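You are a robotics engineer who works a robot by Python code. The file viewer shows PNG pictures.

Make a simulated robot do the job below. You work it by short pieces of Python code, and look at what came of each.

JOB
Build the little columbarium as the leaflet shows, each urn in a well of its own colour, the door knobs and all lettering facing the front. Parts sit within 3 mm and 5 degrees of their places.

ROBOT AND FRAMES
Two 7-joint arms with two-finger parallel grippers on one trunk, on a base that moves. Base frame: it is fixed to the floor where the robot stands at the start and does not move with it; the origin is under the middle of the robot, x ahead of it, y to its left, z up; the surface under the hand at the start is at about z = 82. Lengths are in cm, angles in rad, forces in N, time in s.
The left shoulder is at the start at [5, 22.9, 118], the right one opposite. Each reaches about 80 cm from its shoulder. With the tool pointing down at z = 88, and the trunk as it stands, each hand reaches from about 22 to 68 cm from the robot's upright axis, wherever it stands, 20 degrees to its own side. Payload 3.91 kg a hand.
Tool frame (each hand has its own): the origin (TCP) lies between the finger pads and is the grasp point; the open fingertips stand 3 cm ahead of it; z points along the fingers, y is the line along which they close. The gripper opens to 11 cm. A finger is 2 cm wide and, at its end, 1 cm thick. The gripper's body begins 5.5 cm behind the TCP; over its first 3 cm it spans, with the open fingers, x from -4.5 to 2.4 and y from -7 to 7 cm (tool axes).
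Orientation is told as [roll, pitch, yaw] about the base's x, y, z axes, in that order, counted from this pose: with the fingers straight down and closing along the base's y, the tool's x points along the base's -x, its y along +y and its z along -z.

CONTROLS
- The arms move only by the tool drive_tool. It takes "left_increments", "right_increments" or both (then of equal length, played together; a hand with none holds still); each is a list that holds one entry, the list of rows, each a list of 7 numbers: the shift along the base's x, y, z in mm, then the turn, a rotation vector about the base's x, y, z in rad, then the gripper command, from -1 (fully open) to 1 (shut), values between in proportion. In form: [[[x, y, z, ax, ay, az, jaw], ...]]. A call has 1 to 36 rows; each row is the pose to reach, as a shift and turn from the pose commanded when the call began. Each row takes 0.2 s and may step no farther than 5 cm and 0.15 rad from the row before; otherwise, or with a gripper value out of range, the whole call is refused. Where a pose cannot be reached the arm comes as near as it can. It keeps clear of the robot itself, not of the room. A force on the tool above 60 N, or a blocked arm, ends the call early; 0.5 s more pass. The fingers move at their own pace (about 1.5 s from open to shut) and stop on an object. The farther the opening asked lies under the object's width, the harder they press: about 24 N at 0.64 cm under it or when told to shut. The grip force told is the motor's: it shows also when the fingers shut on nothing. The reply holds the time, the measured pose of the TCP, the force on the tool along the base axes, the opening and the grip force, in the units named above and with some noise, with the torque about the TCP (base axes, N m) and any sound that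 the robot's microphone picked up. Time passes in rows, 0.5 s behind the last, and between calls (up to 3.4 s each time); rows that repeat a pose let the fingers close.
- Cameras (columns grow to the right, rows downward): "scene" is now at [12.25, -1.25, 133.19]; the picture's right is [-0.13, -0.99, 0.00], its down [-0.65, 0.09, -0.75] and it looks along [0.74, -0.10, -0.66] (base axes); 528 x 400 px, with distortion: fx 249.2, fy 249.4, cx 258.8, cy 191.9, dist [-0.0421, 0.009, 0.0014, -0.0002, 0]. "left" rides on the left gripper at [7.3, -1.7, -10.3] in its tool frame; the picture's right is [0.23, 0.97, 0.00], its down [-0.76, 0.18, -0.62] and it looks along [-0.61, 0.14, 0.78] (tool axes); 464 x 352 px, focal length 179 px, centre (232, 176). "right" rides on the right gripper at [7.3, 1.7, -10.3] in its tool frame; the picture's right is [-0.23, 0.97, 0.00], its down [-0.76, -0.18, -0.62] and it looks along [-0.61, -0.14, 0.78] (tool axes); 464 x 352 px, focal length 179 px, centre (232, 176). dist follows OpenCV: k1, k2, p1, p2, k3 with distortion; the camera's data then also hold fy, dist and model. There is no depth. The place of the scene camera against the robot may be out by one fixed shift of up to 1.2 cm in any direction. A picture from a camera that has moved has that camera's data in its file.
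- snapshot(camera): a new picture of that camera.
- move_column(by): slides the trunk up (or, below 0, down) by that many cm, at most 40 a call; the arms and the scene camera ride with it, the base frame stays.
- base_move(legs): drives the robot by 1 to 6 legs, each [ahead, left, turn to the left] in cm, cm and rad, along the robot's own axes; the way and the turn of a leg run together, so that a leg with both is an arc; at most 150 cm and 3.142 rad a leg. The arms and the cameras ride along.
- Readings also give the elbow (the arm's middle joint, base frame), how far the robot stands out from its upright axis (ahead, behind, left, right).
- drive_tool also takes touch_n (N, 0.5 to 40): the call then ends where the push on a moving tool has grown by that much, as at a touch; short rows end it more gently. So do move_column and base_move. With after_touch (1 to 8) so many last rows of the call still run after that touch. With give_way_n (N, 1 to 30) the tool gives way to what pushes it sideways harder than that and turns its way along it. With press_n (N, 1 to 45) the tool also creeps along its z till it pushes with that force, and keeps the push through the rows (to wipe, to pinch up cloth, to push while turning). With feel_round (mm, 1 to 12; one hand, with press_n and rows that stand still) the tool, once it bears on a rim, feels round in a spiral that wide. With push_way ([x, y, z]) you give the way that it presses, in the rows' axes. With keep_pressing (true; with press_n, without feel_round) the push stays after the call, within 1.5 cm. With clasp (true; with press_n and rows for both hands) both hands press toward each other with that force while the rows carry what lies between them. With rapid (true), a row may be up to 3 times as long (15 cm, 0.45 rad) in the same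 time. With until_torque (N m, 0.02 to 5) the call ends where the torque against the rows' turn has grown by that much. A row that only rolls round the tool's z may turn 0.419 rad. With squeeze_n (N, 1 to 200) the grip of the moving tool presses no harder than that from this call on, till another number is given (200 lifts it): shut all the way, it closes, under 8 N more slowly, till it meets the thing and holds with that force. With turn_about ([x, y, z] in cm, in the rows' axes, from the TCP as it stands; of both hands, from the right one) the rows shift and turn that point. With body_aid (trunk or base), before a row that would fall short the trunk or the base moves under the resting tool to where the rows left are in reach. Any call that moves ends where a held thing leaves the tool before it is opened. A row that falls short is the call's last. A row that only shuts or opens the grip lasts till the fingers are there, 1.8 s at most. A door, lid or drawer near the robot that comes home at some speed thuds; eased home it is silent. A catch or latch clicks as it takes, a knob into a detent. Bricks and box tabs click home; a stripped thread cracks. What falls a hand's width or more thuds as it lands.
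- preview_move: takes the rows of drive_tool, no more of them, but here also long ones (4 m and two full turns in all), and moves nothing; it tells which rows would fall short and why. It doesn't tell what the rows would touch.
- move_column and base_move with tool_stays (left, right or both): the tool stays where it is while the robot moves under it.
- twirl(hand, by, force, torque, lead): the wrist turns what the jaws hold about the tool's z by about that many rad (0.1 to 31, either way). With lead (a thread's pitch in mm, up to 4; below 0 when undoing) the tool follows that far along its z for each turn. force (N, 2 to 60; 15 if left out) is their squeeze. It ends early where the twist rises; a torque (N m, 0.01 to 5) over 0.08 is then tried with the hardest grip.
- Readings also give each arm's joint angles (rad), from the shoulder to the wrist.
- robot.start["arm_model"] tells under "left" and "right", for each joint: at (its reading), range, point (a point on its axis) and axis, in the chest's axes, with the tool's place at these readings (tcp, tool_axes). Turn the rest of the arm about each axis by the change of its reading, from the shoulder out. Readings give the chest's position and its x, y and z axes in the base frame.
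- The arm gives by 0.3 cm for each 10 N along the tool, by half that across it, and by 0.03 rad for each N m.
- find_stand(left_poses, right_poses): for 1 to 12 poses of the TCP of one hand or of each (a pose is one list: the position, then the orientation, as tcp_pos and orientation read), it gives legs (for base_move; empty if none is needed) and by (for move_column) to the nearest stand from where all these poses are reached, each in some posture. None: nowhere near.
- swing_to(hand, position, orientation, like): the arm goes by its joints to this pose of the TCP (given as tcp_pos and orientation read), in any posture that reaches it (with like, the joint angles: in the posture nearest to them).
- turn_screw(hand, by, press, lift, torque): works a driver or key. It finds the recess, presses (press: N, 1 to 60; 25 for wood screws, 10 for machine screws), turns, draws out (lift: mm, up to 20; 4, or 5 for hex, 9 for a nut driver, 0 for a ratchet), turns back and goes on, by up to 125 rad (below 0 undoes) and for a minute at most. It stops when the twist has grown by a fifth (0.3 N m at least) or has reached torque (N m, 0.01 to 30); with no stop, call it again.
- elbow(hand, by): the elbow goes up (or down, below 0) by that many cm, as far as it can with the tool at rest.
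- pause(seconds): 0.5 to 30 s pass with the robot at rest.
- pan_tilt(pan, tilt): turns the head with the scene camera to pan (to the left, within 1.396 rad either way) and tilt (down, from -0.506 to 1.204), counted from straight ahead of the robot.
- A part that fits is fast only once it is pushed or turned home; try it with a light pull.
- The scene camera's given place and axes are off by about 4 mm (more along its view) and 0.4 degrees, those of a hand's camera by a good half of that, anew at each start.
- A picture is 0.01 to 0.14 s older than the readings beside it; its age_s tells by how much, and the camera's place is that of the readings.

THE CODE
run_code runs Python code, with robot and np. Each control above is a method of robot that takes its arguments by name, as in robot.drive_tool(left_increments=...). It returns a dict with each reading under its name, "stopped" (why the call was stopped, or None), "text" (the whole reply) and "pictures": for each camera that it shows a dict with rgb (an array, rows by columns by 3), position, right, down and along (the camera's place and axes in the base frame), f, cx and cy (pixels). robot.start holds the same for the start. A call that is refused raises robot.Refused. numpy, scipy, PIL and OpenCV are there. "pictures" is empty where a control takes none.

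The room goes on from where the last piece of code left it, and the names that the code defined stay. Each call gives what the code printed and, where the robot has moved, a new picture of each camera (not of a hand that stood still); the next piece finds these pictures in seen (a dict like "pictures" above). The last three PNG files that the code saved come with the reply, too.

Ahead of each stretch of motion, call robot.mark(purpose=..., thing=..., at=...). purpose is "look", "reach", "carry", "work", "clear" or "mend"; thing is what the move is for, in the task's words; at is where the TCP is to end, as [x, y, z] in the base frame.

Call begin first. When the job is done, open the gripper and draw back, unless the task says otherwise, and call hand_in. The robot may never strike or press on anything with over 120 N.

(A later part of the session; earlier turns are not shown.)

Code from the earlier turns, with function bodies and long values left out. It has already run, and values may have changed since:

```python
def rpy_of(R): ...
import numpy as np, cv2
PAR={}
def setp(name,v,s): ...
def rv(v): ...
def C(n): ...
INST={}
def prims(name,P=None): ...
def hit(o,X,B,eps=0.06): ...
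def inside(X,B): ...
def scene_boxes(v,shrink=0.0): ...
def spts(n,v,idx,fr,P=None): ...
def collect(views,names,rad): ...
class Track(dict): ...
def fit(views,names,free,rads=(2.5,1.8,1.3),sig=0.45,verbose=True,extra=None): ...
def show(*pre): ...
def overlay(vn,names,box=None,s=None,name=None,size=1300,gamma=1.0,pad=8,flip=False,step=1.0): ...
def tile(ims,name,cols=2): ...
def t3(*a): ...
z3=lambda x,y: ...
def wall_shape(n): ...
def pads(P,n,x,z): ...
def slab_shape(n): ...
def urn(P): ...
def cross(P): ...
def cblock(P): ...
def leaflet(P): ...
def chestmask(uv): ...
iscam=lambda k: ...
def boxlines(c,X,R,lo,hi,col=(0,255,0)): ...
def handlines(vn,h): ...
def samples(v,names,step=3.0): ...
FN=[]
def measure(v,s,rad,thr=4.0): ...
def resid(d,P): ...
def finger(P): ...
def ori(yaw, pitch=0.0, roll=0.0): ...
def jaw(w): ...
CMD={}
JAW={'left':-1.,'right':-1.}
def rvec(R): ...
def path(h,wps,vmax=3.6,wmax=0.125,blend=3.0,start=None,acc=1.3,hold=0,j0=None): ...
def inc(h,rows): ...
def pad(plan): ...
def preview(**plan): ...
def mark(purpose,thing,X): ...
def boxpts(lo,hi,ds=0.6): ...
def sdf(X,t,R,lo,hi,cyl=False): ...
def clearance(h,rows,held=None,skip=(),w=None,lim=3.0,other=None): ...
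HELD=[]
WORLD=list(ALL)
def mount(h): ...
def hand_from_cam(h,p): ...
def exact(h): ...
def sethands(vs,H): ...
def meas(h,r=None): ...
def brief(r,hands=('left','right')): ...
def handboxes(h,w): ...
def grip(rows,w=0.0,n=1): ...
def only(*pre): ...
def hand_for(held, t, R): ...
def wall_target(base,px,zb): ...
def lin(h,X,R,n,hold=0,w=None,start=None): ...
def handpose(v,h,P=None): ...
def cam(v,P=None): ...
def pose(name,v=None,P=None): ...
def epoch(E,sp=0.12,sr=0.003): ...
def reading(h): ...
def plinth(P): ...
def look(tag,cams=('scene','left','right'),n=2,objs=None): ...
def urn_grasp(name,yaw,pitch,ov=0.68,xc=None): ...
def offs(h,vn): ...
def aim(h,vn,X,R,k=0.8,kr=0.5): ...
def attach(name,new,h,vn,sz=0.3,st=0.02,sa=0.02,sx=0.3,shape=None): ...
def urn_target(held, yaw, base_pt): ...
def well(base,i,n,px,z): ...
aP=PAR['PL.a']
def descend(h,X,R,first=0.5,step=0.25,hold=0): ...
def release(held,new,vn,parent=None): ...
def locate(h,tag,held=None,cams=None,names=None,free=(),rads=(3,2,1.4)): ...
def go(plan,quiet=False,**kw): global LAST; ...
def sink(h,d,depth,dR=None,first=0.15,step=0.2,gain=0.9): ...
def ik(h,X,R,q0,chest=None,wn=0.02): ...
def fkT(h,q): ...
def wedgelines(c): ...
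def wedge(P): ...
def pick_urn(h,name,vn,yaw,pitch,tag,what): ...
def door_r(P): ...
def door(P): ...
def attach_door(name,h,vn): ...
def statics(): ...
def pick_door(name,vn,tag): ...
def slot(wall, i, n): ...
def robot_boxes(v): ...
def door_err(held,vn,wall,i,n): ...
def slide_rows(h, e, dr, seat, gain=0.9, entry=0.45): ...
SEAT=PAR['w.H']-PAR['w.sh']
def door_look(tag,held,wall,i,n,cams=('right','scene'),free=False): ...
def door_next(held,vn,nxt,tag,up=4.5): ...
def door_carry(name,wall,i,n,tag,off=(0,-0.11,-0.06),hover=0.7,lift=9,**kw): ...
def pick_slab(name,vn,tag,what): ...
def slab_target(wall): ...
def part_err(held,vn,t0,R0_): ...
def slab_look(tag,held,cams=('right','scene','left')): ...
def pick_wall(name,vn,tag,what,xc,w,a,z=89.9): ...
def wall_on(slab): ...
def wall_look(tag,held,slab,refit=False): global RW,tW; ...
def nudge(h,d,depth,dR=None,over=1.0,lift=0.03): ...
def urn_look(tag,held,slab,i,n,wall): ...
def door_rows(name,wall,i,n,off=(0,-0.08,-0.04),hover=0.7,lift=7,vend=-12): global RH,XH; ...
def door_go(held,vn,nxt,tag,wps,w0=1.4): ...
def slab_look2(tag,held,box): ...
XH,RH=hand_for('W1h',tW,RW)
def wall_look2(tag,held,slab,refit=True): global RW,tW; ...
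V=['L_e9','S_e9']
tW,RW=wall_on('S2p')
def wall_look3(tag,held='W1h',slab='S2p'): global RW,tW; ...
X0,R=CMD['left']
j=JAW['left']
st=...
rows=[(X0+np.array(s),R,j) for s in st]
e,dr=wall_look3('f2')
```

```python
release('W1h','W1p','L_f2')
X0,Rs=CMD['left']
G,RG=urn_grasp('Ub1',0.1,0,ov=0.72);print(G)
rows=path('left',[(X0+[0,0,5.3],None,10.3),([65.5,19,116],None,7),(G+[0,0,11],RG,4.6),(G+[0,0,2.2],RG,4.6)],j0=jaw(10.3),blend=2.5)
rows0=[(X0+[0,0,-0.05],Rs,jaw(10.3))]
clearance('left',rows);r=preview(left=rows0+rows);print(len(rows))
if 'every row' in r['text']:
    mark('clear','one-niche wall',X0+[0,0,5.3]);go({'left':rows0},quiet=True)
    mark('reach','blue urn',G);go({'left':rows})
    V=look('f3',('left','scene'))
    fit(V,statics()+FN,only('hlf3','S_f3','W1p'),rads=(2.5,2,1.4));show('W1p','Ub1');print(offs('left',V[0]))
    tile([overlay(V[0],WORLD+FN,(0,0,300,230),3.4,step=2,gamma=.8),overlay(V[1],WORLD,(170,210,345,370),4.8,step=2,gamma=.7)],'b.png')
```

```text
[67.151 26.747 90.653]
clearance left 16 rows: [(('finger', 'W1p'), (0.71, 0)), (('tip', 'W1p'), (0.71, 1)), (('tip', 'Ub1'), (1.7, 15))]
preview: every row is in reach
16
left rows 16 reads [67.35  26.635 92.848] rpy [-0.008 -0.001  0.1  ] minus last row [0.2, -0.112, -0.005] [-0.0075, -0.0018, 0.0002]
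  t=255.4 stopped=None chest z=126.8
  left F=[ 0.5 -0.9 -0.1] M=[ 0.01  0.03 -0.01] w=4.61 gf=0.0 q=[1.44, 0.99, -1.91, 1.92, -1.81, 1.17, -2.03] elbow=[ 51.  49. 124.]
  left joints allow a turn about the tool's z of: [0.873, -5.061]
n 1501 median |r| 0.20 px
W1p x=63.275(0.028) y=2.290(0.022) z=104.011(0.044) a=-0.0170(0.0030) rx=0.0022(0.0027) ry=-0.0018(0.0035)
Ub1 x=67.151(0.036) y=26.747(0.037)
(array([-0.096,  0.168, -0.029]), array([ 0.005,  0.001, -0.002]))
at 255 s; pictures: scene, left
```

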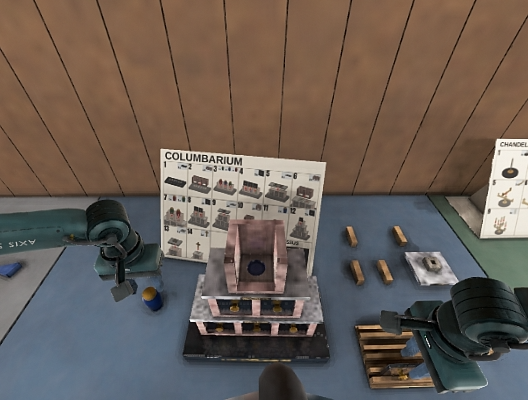

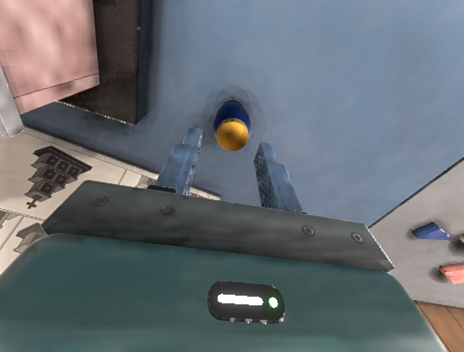

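```python
ok=pick_urn('left','Ub1','L_f3',0.1,0,'f4','blue urn');print(ok)
WB=well('S2p',0,1,PAR['sl.px'],0.15);XH,RH=urn_target('Ub1h',aP,WB);print(WB,XH,rpy_of(RH))
X0,Rs=CMD['left'];XC=XH+[0,-0.03,0]
rows=path('left',[(X0+[0,0,6],None),([65.5,22,XH[2]+2],None),(XC+[0,9,10.5],RH),(XC+[0,0,10.0],RH),(XC+[0,0,0.9],RH)],vmax=3.4,acc=1.1,blend=2.0)
clearance('left',rows,'Ub1h',w=2.76);r=preview(left=rows);print(len(rows))
```

```text
preview: every row is in reach
left rows 5 reads [67.184 26.851 90.652] rpy [-0.001 -0.004  0.1  ] minus last row [0.1, -0.013, 0.039] [-0.0032, -0.004, 0.0004]
  t=257.1 stopped=None chest z=126.8
  left F=[-0.5 -0.2  0.5] M=[ 0.03 -0.    0.03] w=2.79 gf=24.5 q=[1.39, 0.97, -1.93, 1.89, -1.85, 1.13, -2.03] elbow=[ 51.  48. 123.]
  left joints allow a turn about the tool's z of: [1.047, -5.061]
n 51 median |r| 0.15 px
Ub1h x=-0.0478(0.0218) y=-0.0153(0.0267) z=-8.642(0.035) rx=-0.0035(0.0051) ry=0.0025(0.0037)
[67.16  26.766 81.999] [-0.002 -0.001  0.103]
True
[ 63.609   2.297 104.041] [ 63.634   2.282 112.683] [ 0.003 -0.003 -0.022]
clearance left 20 rows: [(('held', 'table'), (0.49, 0)), (('held', 'S2p'), (0.51, 19)), (('tip', 'W1p'), (0.62, 19)), (('finger', 'W1p'), (0.78, 19)), (('held', 'W1p'), (1.12, 17)), (('held', 'W2p'), (1.93, 19)), (('held', 'D3p'), (2.97, 19)), (('held', 'D1p'), (2.97, 19))]
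preview: every row is in reach
20
at 257 s; pictures: scene, left
```

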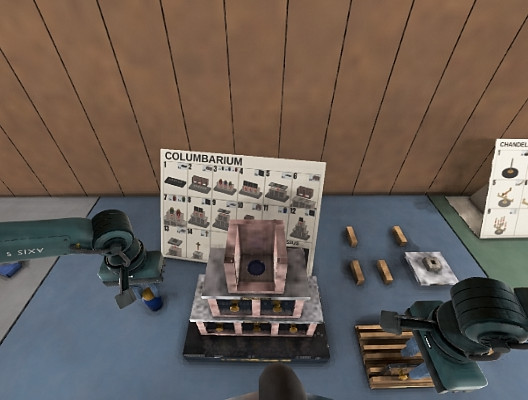

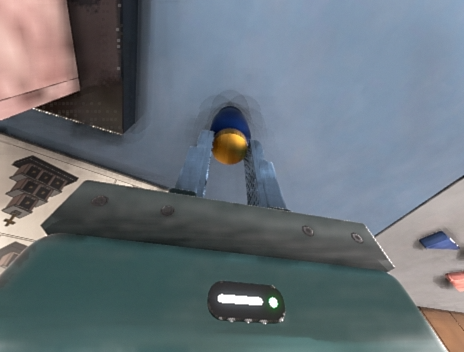

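```python
mark('carry','blue urn',XH);go({'left':rows})
e=urn_look('f5','Ub1h','S2p',0,1,'W1p')
```

```text
left rows 20 reads [ 63.703   2.175 113.578] rpy [-0.005 -0.006 -0.015] minus last row [0.069, -0.077, -0.005] [-0.0085, -0.0033, 0.0068]
  t=261.5 stopped=None chest z=127.3
  left F=[ 0.8  0.2 -1.4] M=[-0.02 -0.    0.03] w=2.79 gf=23.9 q=[1.83, 0.33, -1.66, 1.91, -1.35, 1.48, -1.6] elbow=[ 61.  32. 135.]
  left joints allow a turn about the tool's z of: [1.396, -5.411]
n 2166 median |r| 0.21 px
Ub1h x=-0.0121(0.0215) y=-0.0114(0.0263) z=-8.626(0.034) rx=-0.0022(0.0051) ry=-0.0032(0.0038)
S2p x=63.337(0.016) y=2.317(0.013) z=103.897(0.031) a=-0.0207(0.0009) rx=0.0002(0.0017) ry=0.0012(0.0019)
W1p x=63.258(0.014) y=2.273(0.015) z=104.072(0.028) a=-0.0201(0.0013) rx=-0.0003(0.0017) ry=0.0019(0.0014)
(array([-0.09 , -0.001, -0.081]), array([ 0.009,  0.003, -0.006]))
urn - well [ 0.127 -0.118  1.142] tilt [-0.008  0.008  1.   ]
at 261 s; pictures: scene, left, a.png
```

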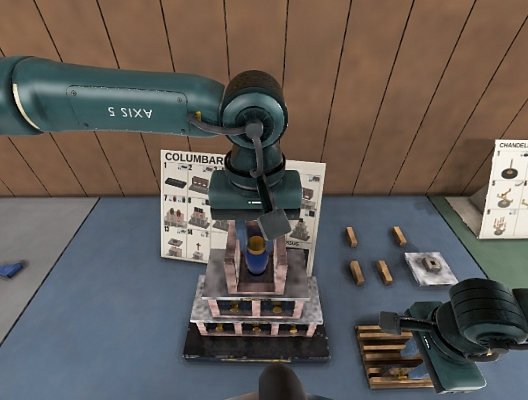

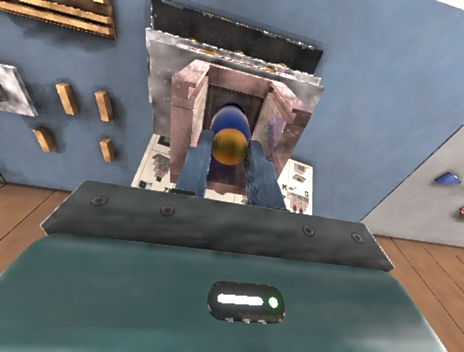

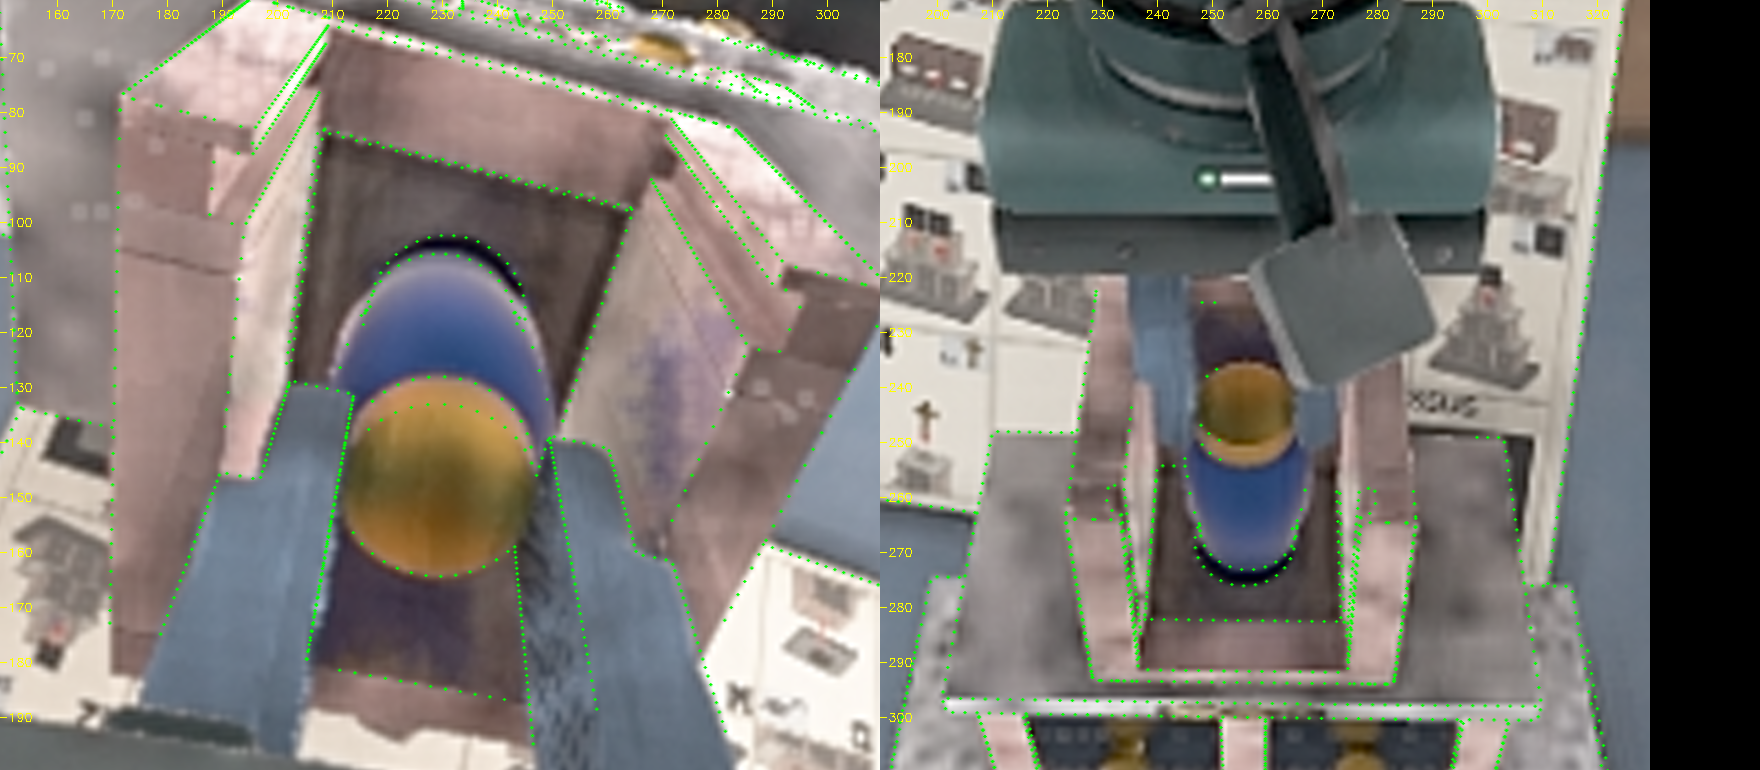

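```python
rows=sink('left',[-0.08,0.06],e[2]+0.15,first=0.3,step=0.2,gain=1.0)
mark('carry','blue urn',XH);go({'left':rows},touch_n=4)
e=urn_look('f6','Ub1h','S2p',0,1,'W1p')
```

```text
left rows 7 reads [ 63.569   2.24  112.645] rpy [-0.003 -0.007 -0.017] minus last row [0.014, -0.072, 0.353] [-0.0067, -0.004, 0.0052]
  t=263.6 stopped=stopped in row 7 (left hand): the force on the tool changed by as much as was asked; the commanded pose now lies on the row's line, as far along as the tool got chest z=127.1
  left F=[0.7 0.9 0.9] M=[ 0.07 -0.03 -0.02] w=2.79 gf=23.5 q=[1.84, 0.33, -1.69, 1.92, -1.35, 1.45, -1.59] elbow=[ 61.  32. 135.]
  left joints allow a turn about the tool's z of: [1.396, -5.411] | stopped in row 7 (left hand): the force on the tool changed by as much as was asked; the commanded pose now lies on the row's line, as far along as the tool got
n 2189 median |r| 0.21 px
Ub1h x=-0.0653(0.0656) y=0.0108(0.0493) z=-8.619(0.034) rx=0.0013(0.0086) ry=0.0053(0.0106)
S2p x=63.342(0.016) y=2.329(0.014) z=103.913(0.031) a=-0.0208(0.0009) rx=0.0005(0.0017) ry=0.0012(0.0019)
W1p x=63.252(0.014) y=2.275(0.015) z=104.096(0.027) a=-0.0206(0.0012) rx=-0.0001(0.0016) ry=0.0005(0.0014)
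(array([-0.01 ,  0.002, -0.091]), array([ 0.007,  0.002, -0.006]))
urn - well [-0.093 -0.032  0.204] tilt [0.    0.002 1.   ]
at 264 s; pictures: scene, left, a.png
```

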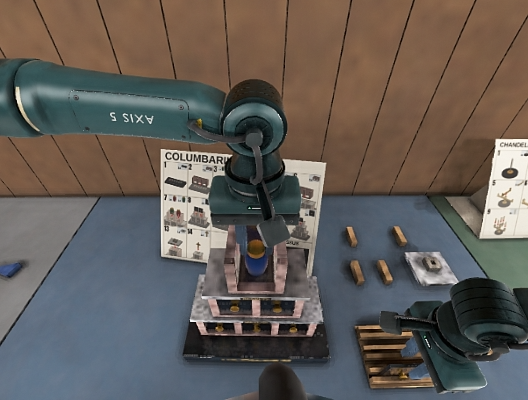

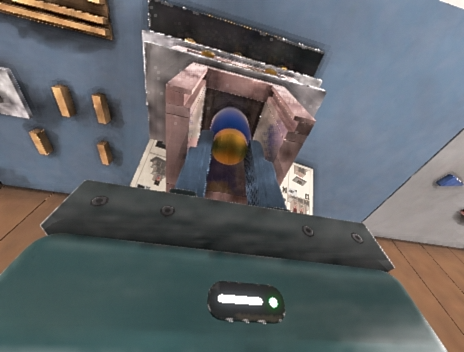

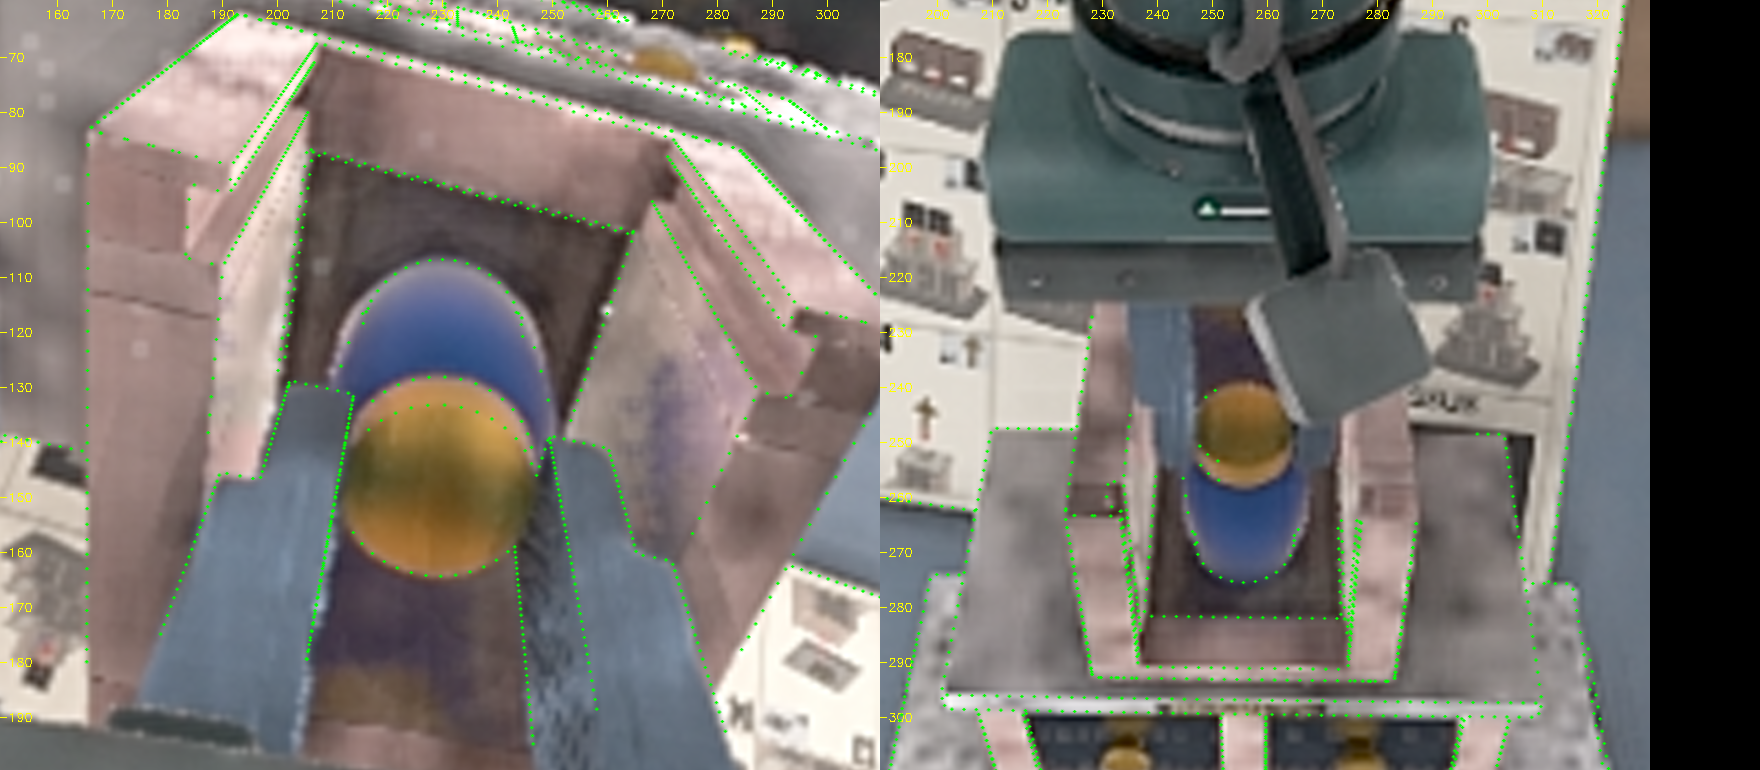

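```python
release('Ub1h','Ub1p','L_f6')
X0,Rs=CMD['left'];PK=np.array([57,34,116.0])
rows=path('left',[(X0+[0,0,5.5],None,3.15),([62,14,118.5],None,6),(PK,ori(0.3),9)],j0=jaw(3.1),blend=2.0)
rows0=[(X0,Rs,jaw(3.1))]
clearance('left',rows);r=preview(left=rows0+rows);print(len(rows))
if 'every row' in r['text']:
    mark('clear','blue urn',PK);go({'left':rows0},quiet=True);go({'left':rows})
    V=look('f7',('right','scene','left'))
    fit(V,statics()+FN,only('hlf7','hrf7','S_f7','Ub1p'),rads=(2.5,2,1.4));show('Ub1p','D0');print(offs('right',V[0]))
    tile([overlay(V[0],WORLD+FN,(150,30,320,200),4.6,step=2,gamma=.7),overlay(V[1],WORLD,(170,210,345,370),4.8,step=2,gamma=.7)],'b.png')
```

```text
clearance left 14 rows: [(('tip', 'Ub1p'), (0.09, 0)), (('finger', 'W1p'), (0.33, 0)), (('tip', 'W1p'), (0.4, 1)), (('finger', 'Ub1p'), (2.41, 0))]
preview: every row is in reach
14
left rows 14 reads [ 57.013  33.978 115.913] rpy [-0.004 -0.009  0.305] minus last row [0.013, -0.022, -0.087] [-0.0007, -0.0094, 0.0054]
  t=267.3 stopped=None chest z=127.0
  left F=[-0.4 -1.2  1.6] M=[-0.03 -0.01  0.01] w=8.97 gf=0.1 q=[1.91, 1.5, -1.6, 2.34, -1.34, 1.77, -1.97] elbow=[ 36.  55. 128.]
  left joints allow a turn about the tool's z of: [0.873, -4.887]
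n 1822 median |r| 0.19 px
Ub1p x=63.530(0.065) y=2.266(0.022) z=104.106(0.088)
D0 x=52.110(0.010) y=-25.116(0.016) z=0.0000(0.0500) a=-0.0027(0.0021) ry=0.0000(0.0125)
(array([0.044, 0.004, 0.106]), array([ 0.001,  0.001, -0.001]))
at 267 s; pictures: scene, left, b.png
```

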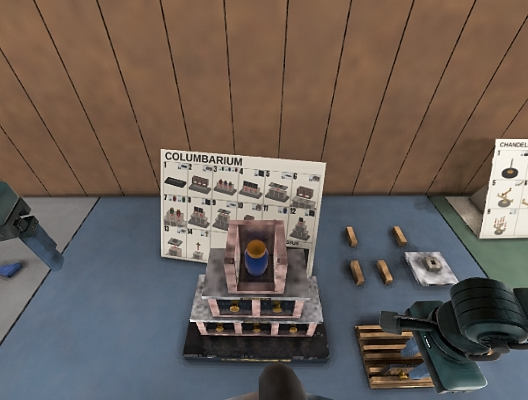

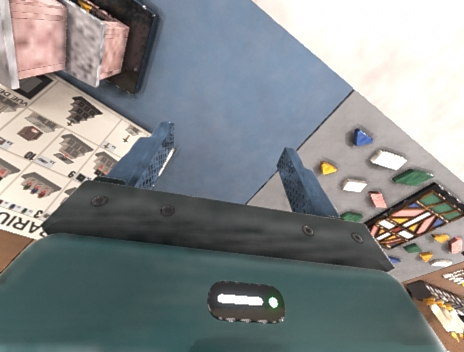

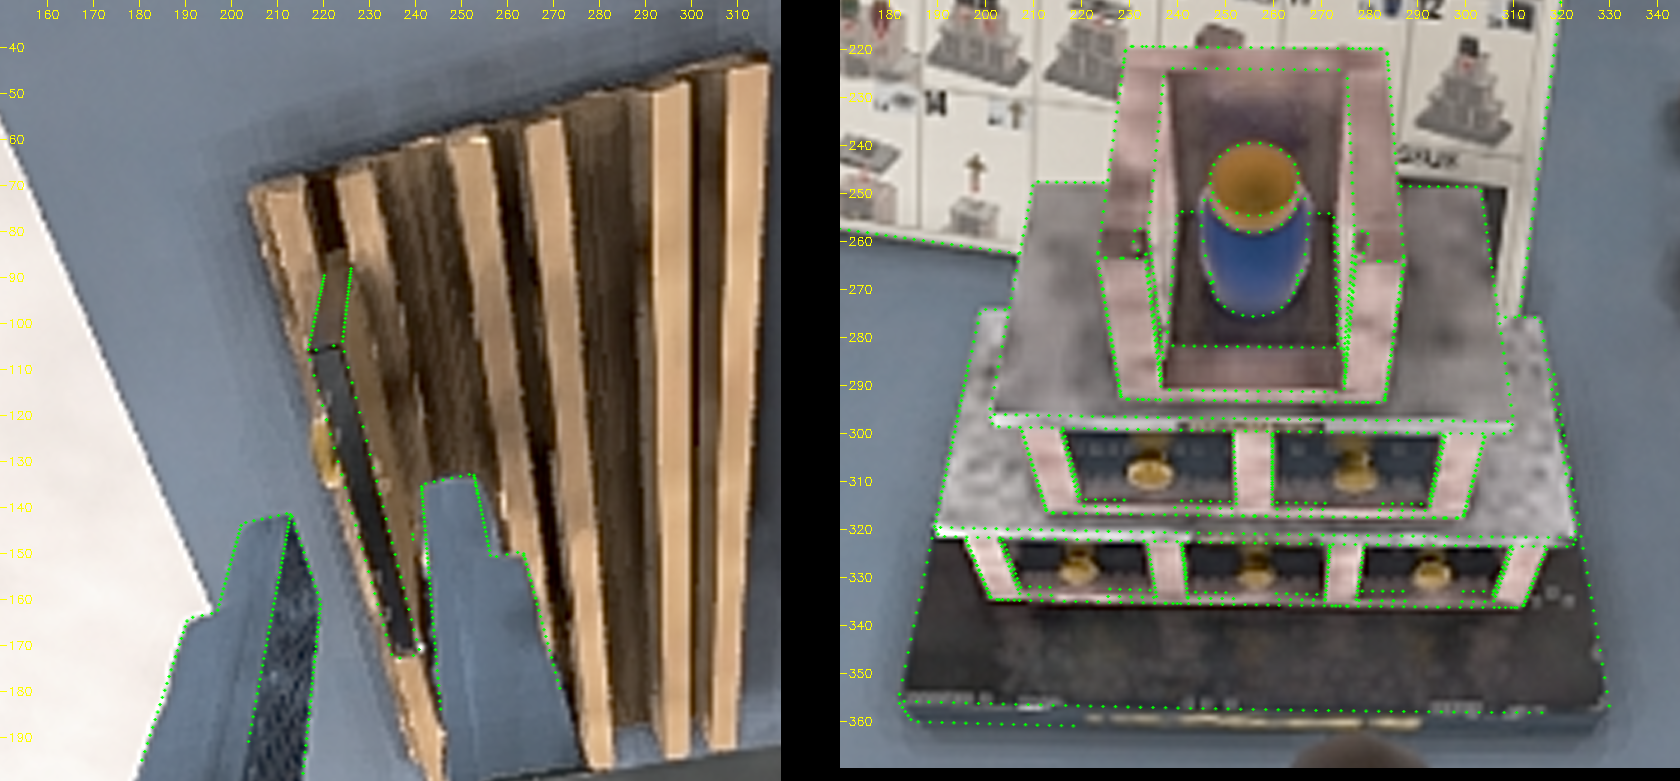

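```python
ok=pick_door('D0','R_f7','f8');print(ok)
tD,RDo=slot('W1p',0,1);XH,RH=hand_for('D0h',tD,RDo);XC=XH+[0.01,-0.11,-0.04]
X0,Rs=CMD['right']
rows=path('right',[(X0+[0,0,4.8],None),([57.5,-22.5,107],None),([XH[0]-0.3,-9,XH[2]+2.4],RH),(XC+[0,-0.7,2.8],RH),(XC+[0,0,0.7],RH)],vmax=3.4,acc=1.1,blend=1.6)
clearance('right',rows,'D0h',w=0.6);r=preview(right=rows);print(len(rows),XH);print(np.round([q[0] for q in rows[:6]],2))
```

```text
preview: every row is in reach
right rows 5 reads [ 52.162 -24.937  91.072] rpy [ 0.002 -0.003 -1.572] minus last row [0.022, 0.176, -0.085] [-0.0038, -0.0021, 0.0023]
  t=269.2 stopped=None chest z=127.0
  right F=[ 0.3 -0.6 -0.6] M=[-0.02  0.05  0.01] w=0.54 gf=23.5 q=[1.4, 1.22, -2.15, 2.38, -2.2, 1.14, -0.26] elbow=[ 44. -50. 124.]
  right joints allow a turn about the tool's z of: [3.316, -2.793]
(array([ 0.034, -0.126,  0.118]), array([ 0.002,  0.001, -0.005]))
expected in hand [ 0.127  0.002 -0.957] 1.5668652535413399 [ 0.001  0.    -0.   ]
True
clearance right 19 rows: [(('held', 'W1p'), (0.66, 18)), (('held', 'table'), (1.07, 0))]
preview: every row is in reach
19 [ 59.82    2.475 121.122]
[[ 52.14 -25.11  91.67]
 [ 52.14 -25.11  93.2 ]
 [ 52.21 -25.08  95.72]
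 [ 53.44 -24.48  98.63]
 [ 54.83 -23.8  101.51]
 [ 56.23 -23.12 104.39]]
at 269 s; pictures: scene, right
```

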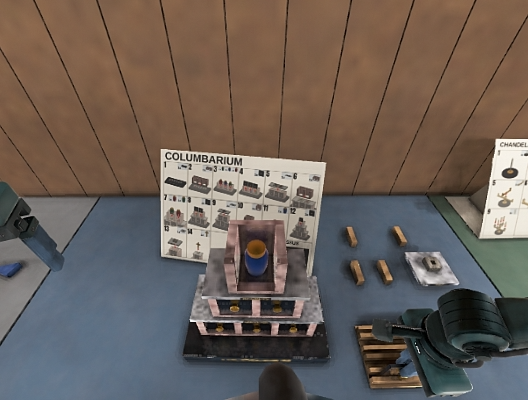

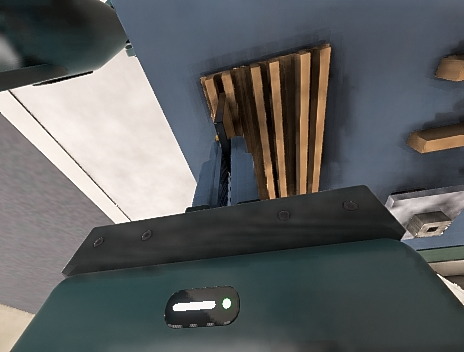

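```python
mark('carry','door',XH-[0,0,SEAT]);go({'right':rows})
e,dr=door_look('f9','D0h','W1p',0,1,free=True)
tile([overlay('R_f9',WORLD+HELD,(195,60,285,170),8,step=2,gamma=.6),overlay('S_f9',['D0h','W1p'],(210,205,300,305),8.8,step=2,gamma=.7)],'a.png')
```

```text
right rows 19 reads [ 59.883   2.414 121.59 ] rpy [ 0.    -0.005 -1.589] minus last row [0.053, 0.049, -0.192] [-0.0037, -0.0007, 0.0028]
  t=273.3 stopped=None chest z=127.0
  right F=[ 0.9  0.3 -1.2] M=[-0.02 -0.    0.  ] w=0.54 gf=23.6 q=[2.03, 0.25, -1.57, 1.88, -1.11, 1.55, 0.06] elbow=[ 59. -28. 140.]
  right joints allow a turn about the tool's z of: [3.665, -3.142]
n 1711 median |r| 0.20 px
door bottom - mouth [ 0.022 -0.047  0.651] [-0.003 -0.002  0.002] cmd - seen (array([ 0.014, -0.081,  0.049]), array([ 0.002,  0.001, -0.002]))
D0h x=0.119(0.024) y=0.0092(0.0137) z=-0.917(0.030) a=1.571(0.003) rx=0.0003(0.0052) ry=-0.0008(0.0027)
at 273 s; pictures: scene, right, a.png
```

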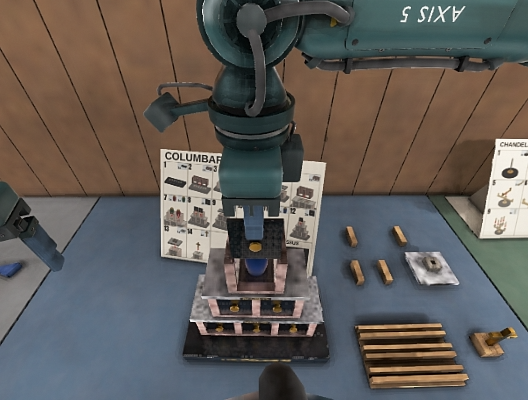

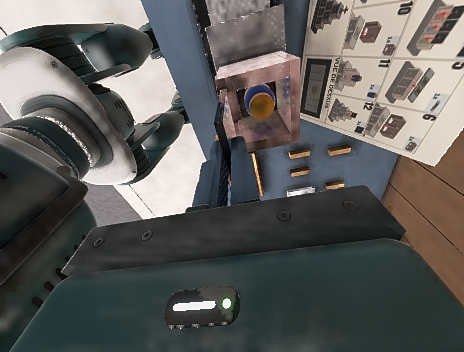

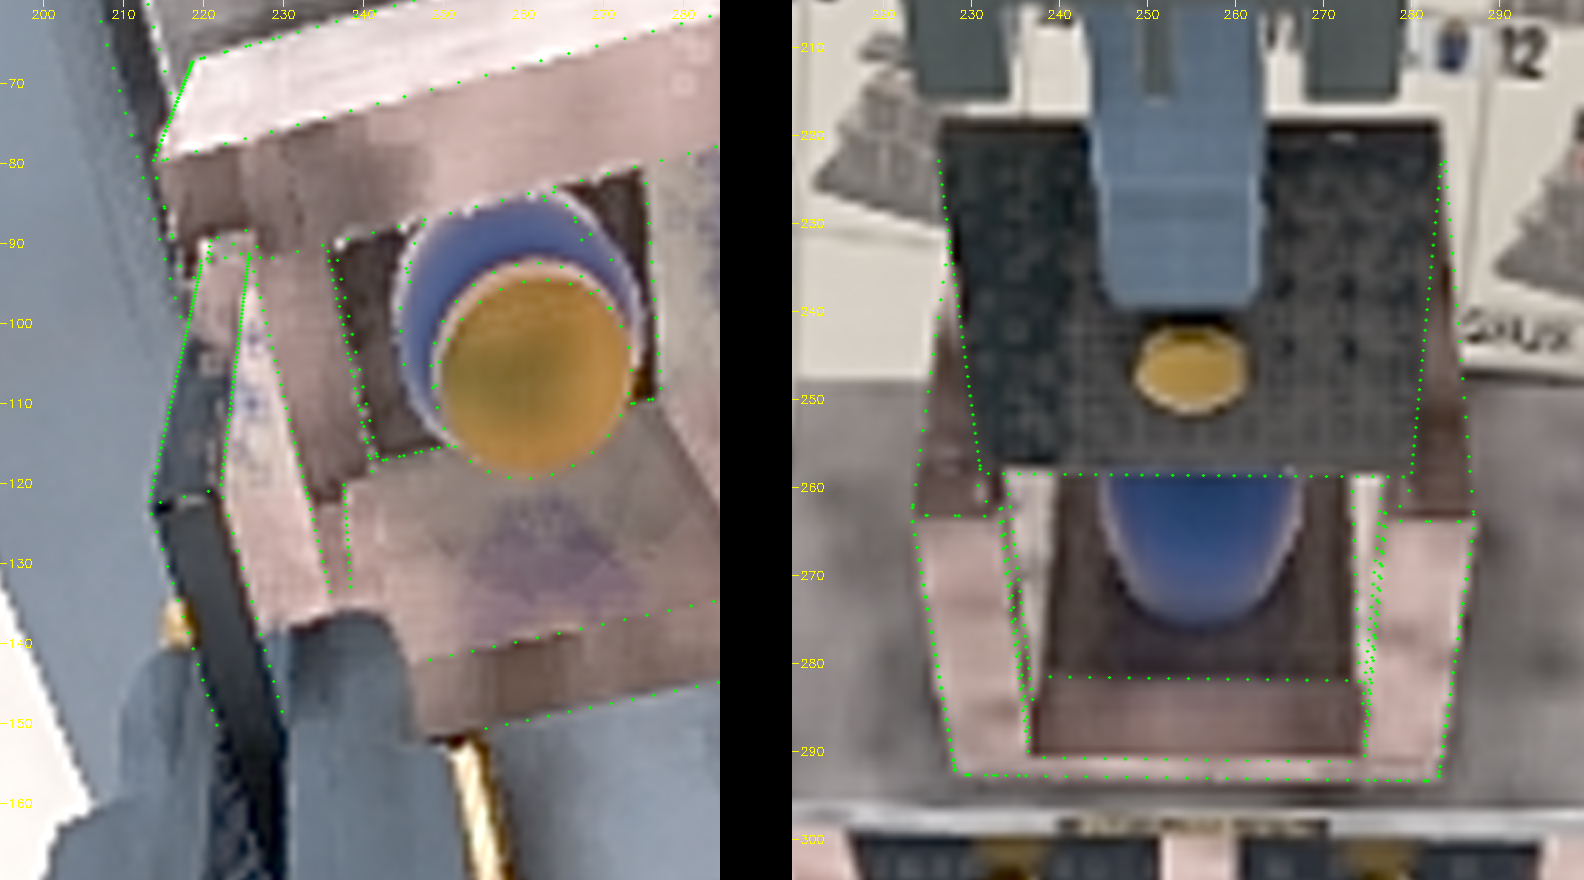

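```python
rows=slide_rows('right',np.array([0.02,-0.03,e[2]]),dr,SEAT,gain=0.8);print(len(rows))
mark('carry','door',XH-[0,0,SEAT]);go({'right':rows},touch_n=5)
e,dr=door_look('g1','D0h','W1p',0,1)
```

```text
25
right rows 25 reads [ 59.901   2.4   113.246] rpy [ 0.002 -0.004 -1.588] minus last row [0.087, 0.011, 0.564] [-0.0047, -0.0034, 0.0046]
  t=278.7 stopped=stopped in row 24 (right hand): the force on the tool changed by as much as was asked; the commanded pose now lies on the row's line, as far along as the tool got chest z=127.1
  right F=[0.7 0.2 1. ] M=[ 0.02 -0.01 -0.02] w=0.54 gf=24.3 q=[1.91, 0.24, -1.71, 1.97, -1.29, 1.4, 0.12] elbow=[ 61. -27. 137.]
  right joints allow a turn about the tool's z of: [3.665, -3.142] | stopped in row 24 (right hand): the force on the tool changed by as much as was asked; the commanded pose now lies on the row's line, as far along as the tool got
n 1400 median |r| 0.20 px
door bottom - mouth [ 0.032 -0.019 -7.706] [-0.003 -0.002  0.004] cmd - seen (array([-0.007, -0.085, -0.13 ]), array([ 0.005,  0.003, -0.006]))
at 279 s; pictures: scene, right, a.png
```

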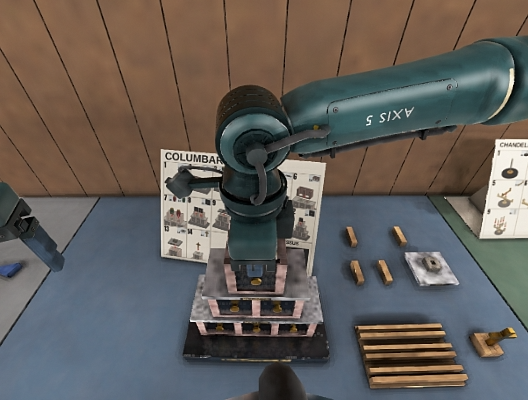

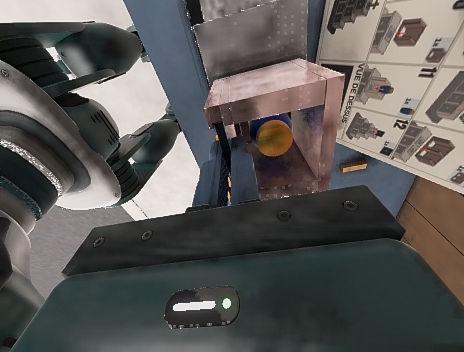

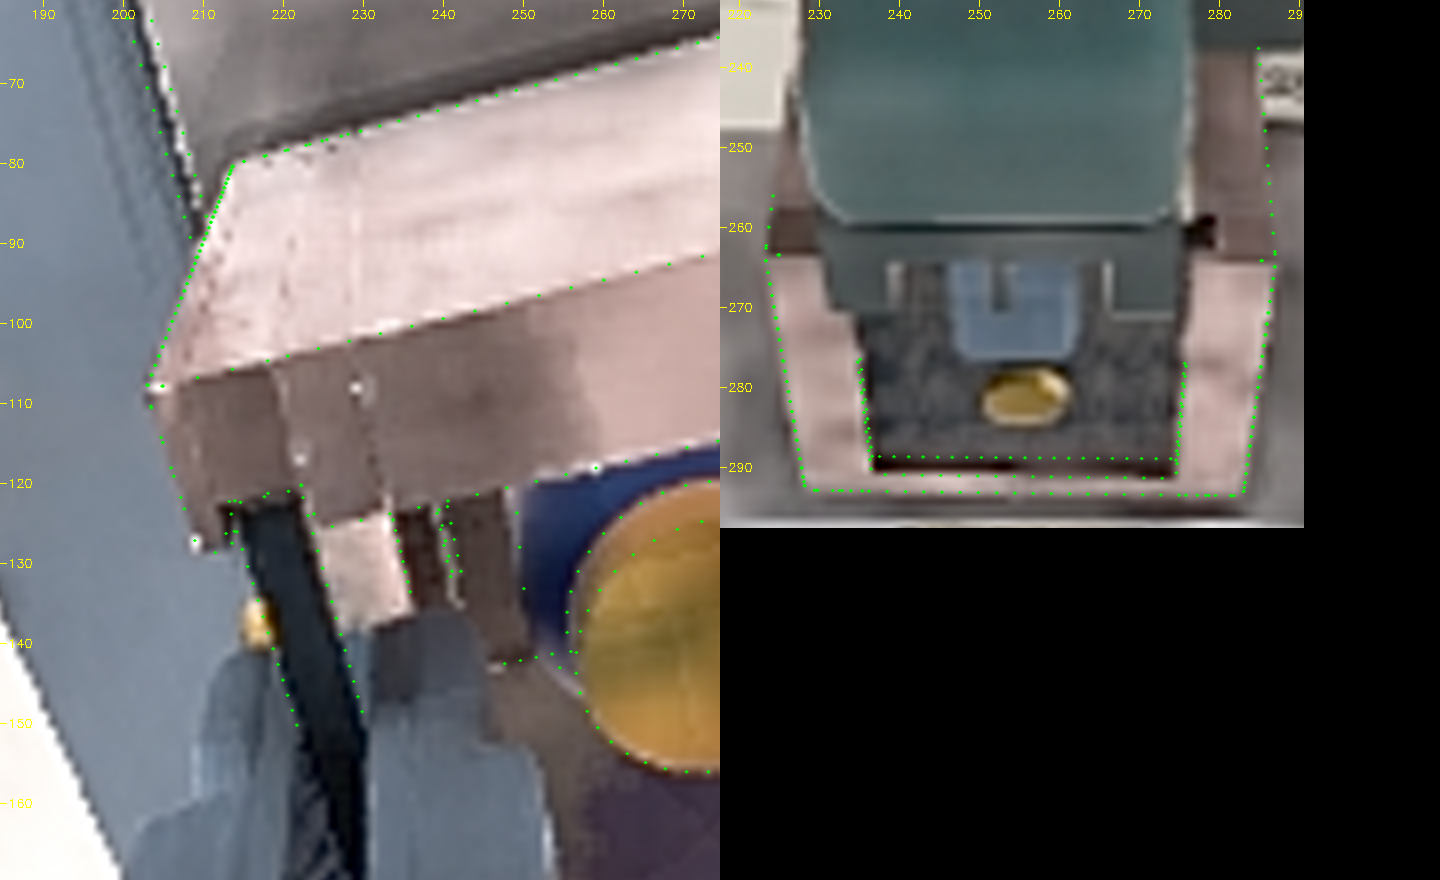

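```python
release('D0h','D0p','R_g1')
X0,Rs=CMD['right'];t,_=pose('S1');G=t+[0.02,0,1.3];RG=ori(-np.pi/2+PAR['S1.a'])
rows=path('right',[(X0+[0,0,4.3],None,1.5),([62,-11,117],None,4.5),(G+[-1.5,1.5,9.5],RG,10.4),(G+[0,0,3.2],RG,10.4)],j0=jaw(1.4),blend=2.0)
rows0=[(X0,Rs,jaw(1.4))]
clearance('right',rows);r=preview(right=rows0+rows+[(G,RG,jaw(10.4))]);print(len(rows))
if 'every row' in r['text']:
    mark('clear','door',X0+[0,0,4.3]);go({'right':rows0},quiet=True)
    mark('reach','roof slab',G);go({'right':rows})
    V=look('g2',('right','scene'))
    fit(V,statics()+FN,only('hrg2','S_g2','D0p','S1'),rads=(2.5,2,1.4));print(offs('right',V[0]));show('D0p','S1')
    tile([overlay(V[0],WORLD+FN,(100,30,380,200),3.6,step=2,gamma=.9),overlay(V[1],WORLD,(170,210,345,370),4.3,step=2,gamma=.7)],'b.png')
```

```text
clearance right 21 rows: [(('tip', 'D0p'), (0.38, 0)), (('tip', 'Ub1p'), (0.69, 0)), (('finger', 'D0p'), (1.11, 0)), (('tip', 'S1'), (1.56, 20)), (('tip', 'W1p'), (1.79, 3)), (('finger', 'W1p'), (2.19, 0))]
preview: every row is in reach
21
right rows 21 reads [ 74.861 -43.327  90.091] rpy [ 0.002  0.002 -1.567] minus last row [-0.004, 0.008, 0.073] [0.0019, -0.0023, 0.0035]
  t=283.9 stopped=None chest z=127.2
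  right F=[ 0.9 -0.5  0.3] M=[-0.02 -0.01 -0.02] w=10.39 gf=0.0 q=[1.4, 1.04, -1.93, 1.28, -1.51, 1.06, -1.34] elbow=[ 49. -47. 124.]
  right joints allow a turn about the tool's z of: [4.363, -1.571]
n 1546 median |r| 0.19 px
(array([-0.053, -0.025, -0.081]), array([-0.001,  0.002, -0.004]))
D0p x=59.784(0.061) y=2.342(0.110) z=112.442(0.091) a=-0.0155(0.0096) rx=-0.0004(0.0096) ry=0.0022(0.0088)
S1 dr0=-0.0005(0.0005) dp0=0.0666(0.0233) dr1=-0.0003(0.0004) dp1=-0.0574(0.0288) dr2=-0.0013(0.0004) dp2=-0.150(0.027) x=74.850(0.047) y=-43.337(0.058) z=3.633(0.070) a=-0.0007(0.0029)
at 284 s; pictures: scene, right
```

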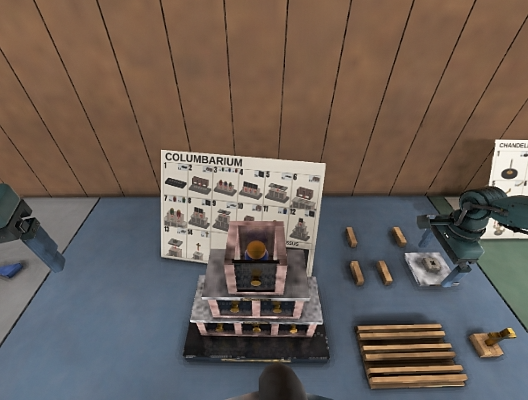

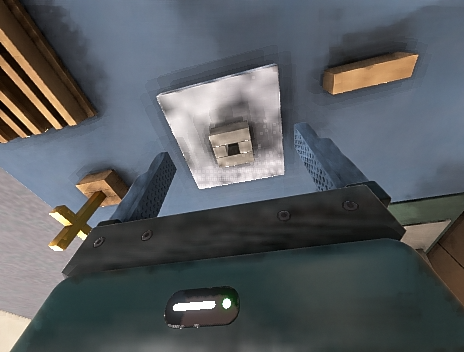

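```python
print({k:round(float(v),3) for k,v in PAR.items() if k.split('.')[0] in('cr','cb','CR','CB')},INST['CR'],INST['CB'])
tile([overlay('R_g2',['S1']+FN,(145,55,295,200),6,step=2,gamma=.9),overlay('R_g2',['CR','CB'],(40,160,140,260),8.7,step=2,gamma=.8)],'c.png')
overlay('S_g2',['CR','CB'],(460,315,528,370),14,'d.png',step=2,gamma=.8);
```

```text
{'cr.t': 0.96, 'cr.H': 7.5, 'cr.A': 4.417, 'cr.az': 2.377, 'cr.at': 0.773, 'cb.w': 3.959, 'cb.h': 1.674, 'CR.x': 57.211, 'CR.y': -47.789, 'CR.z': 8.854, 'CR.a': -0.049, 'CR.rx': 0.017, 'CR.ry': 0.016, 'CB.x': 57.179, 'CB.y': -47.686, 'CB.z': 0.0, 'CB.a': 0.004, 'CB.rx': 0.0, 'CB.ry': 0.0} {'shape': 'cross', 'parent': 'table'} {'shape': 'cblock', 'parent': 'table'}
at 284 s; pictures: c.png, d.png
```

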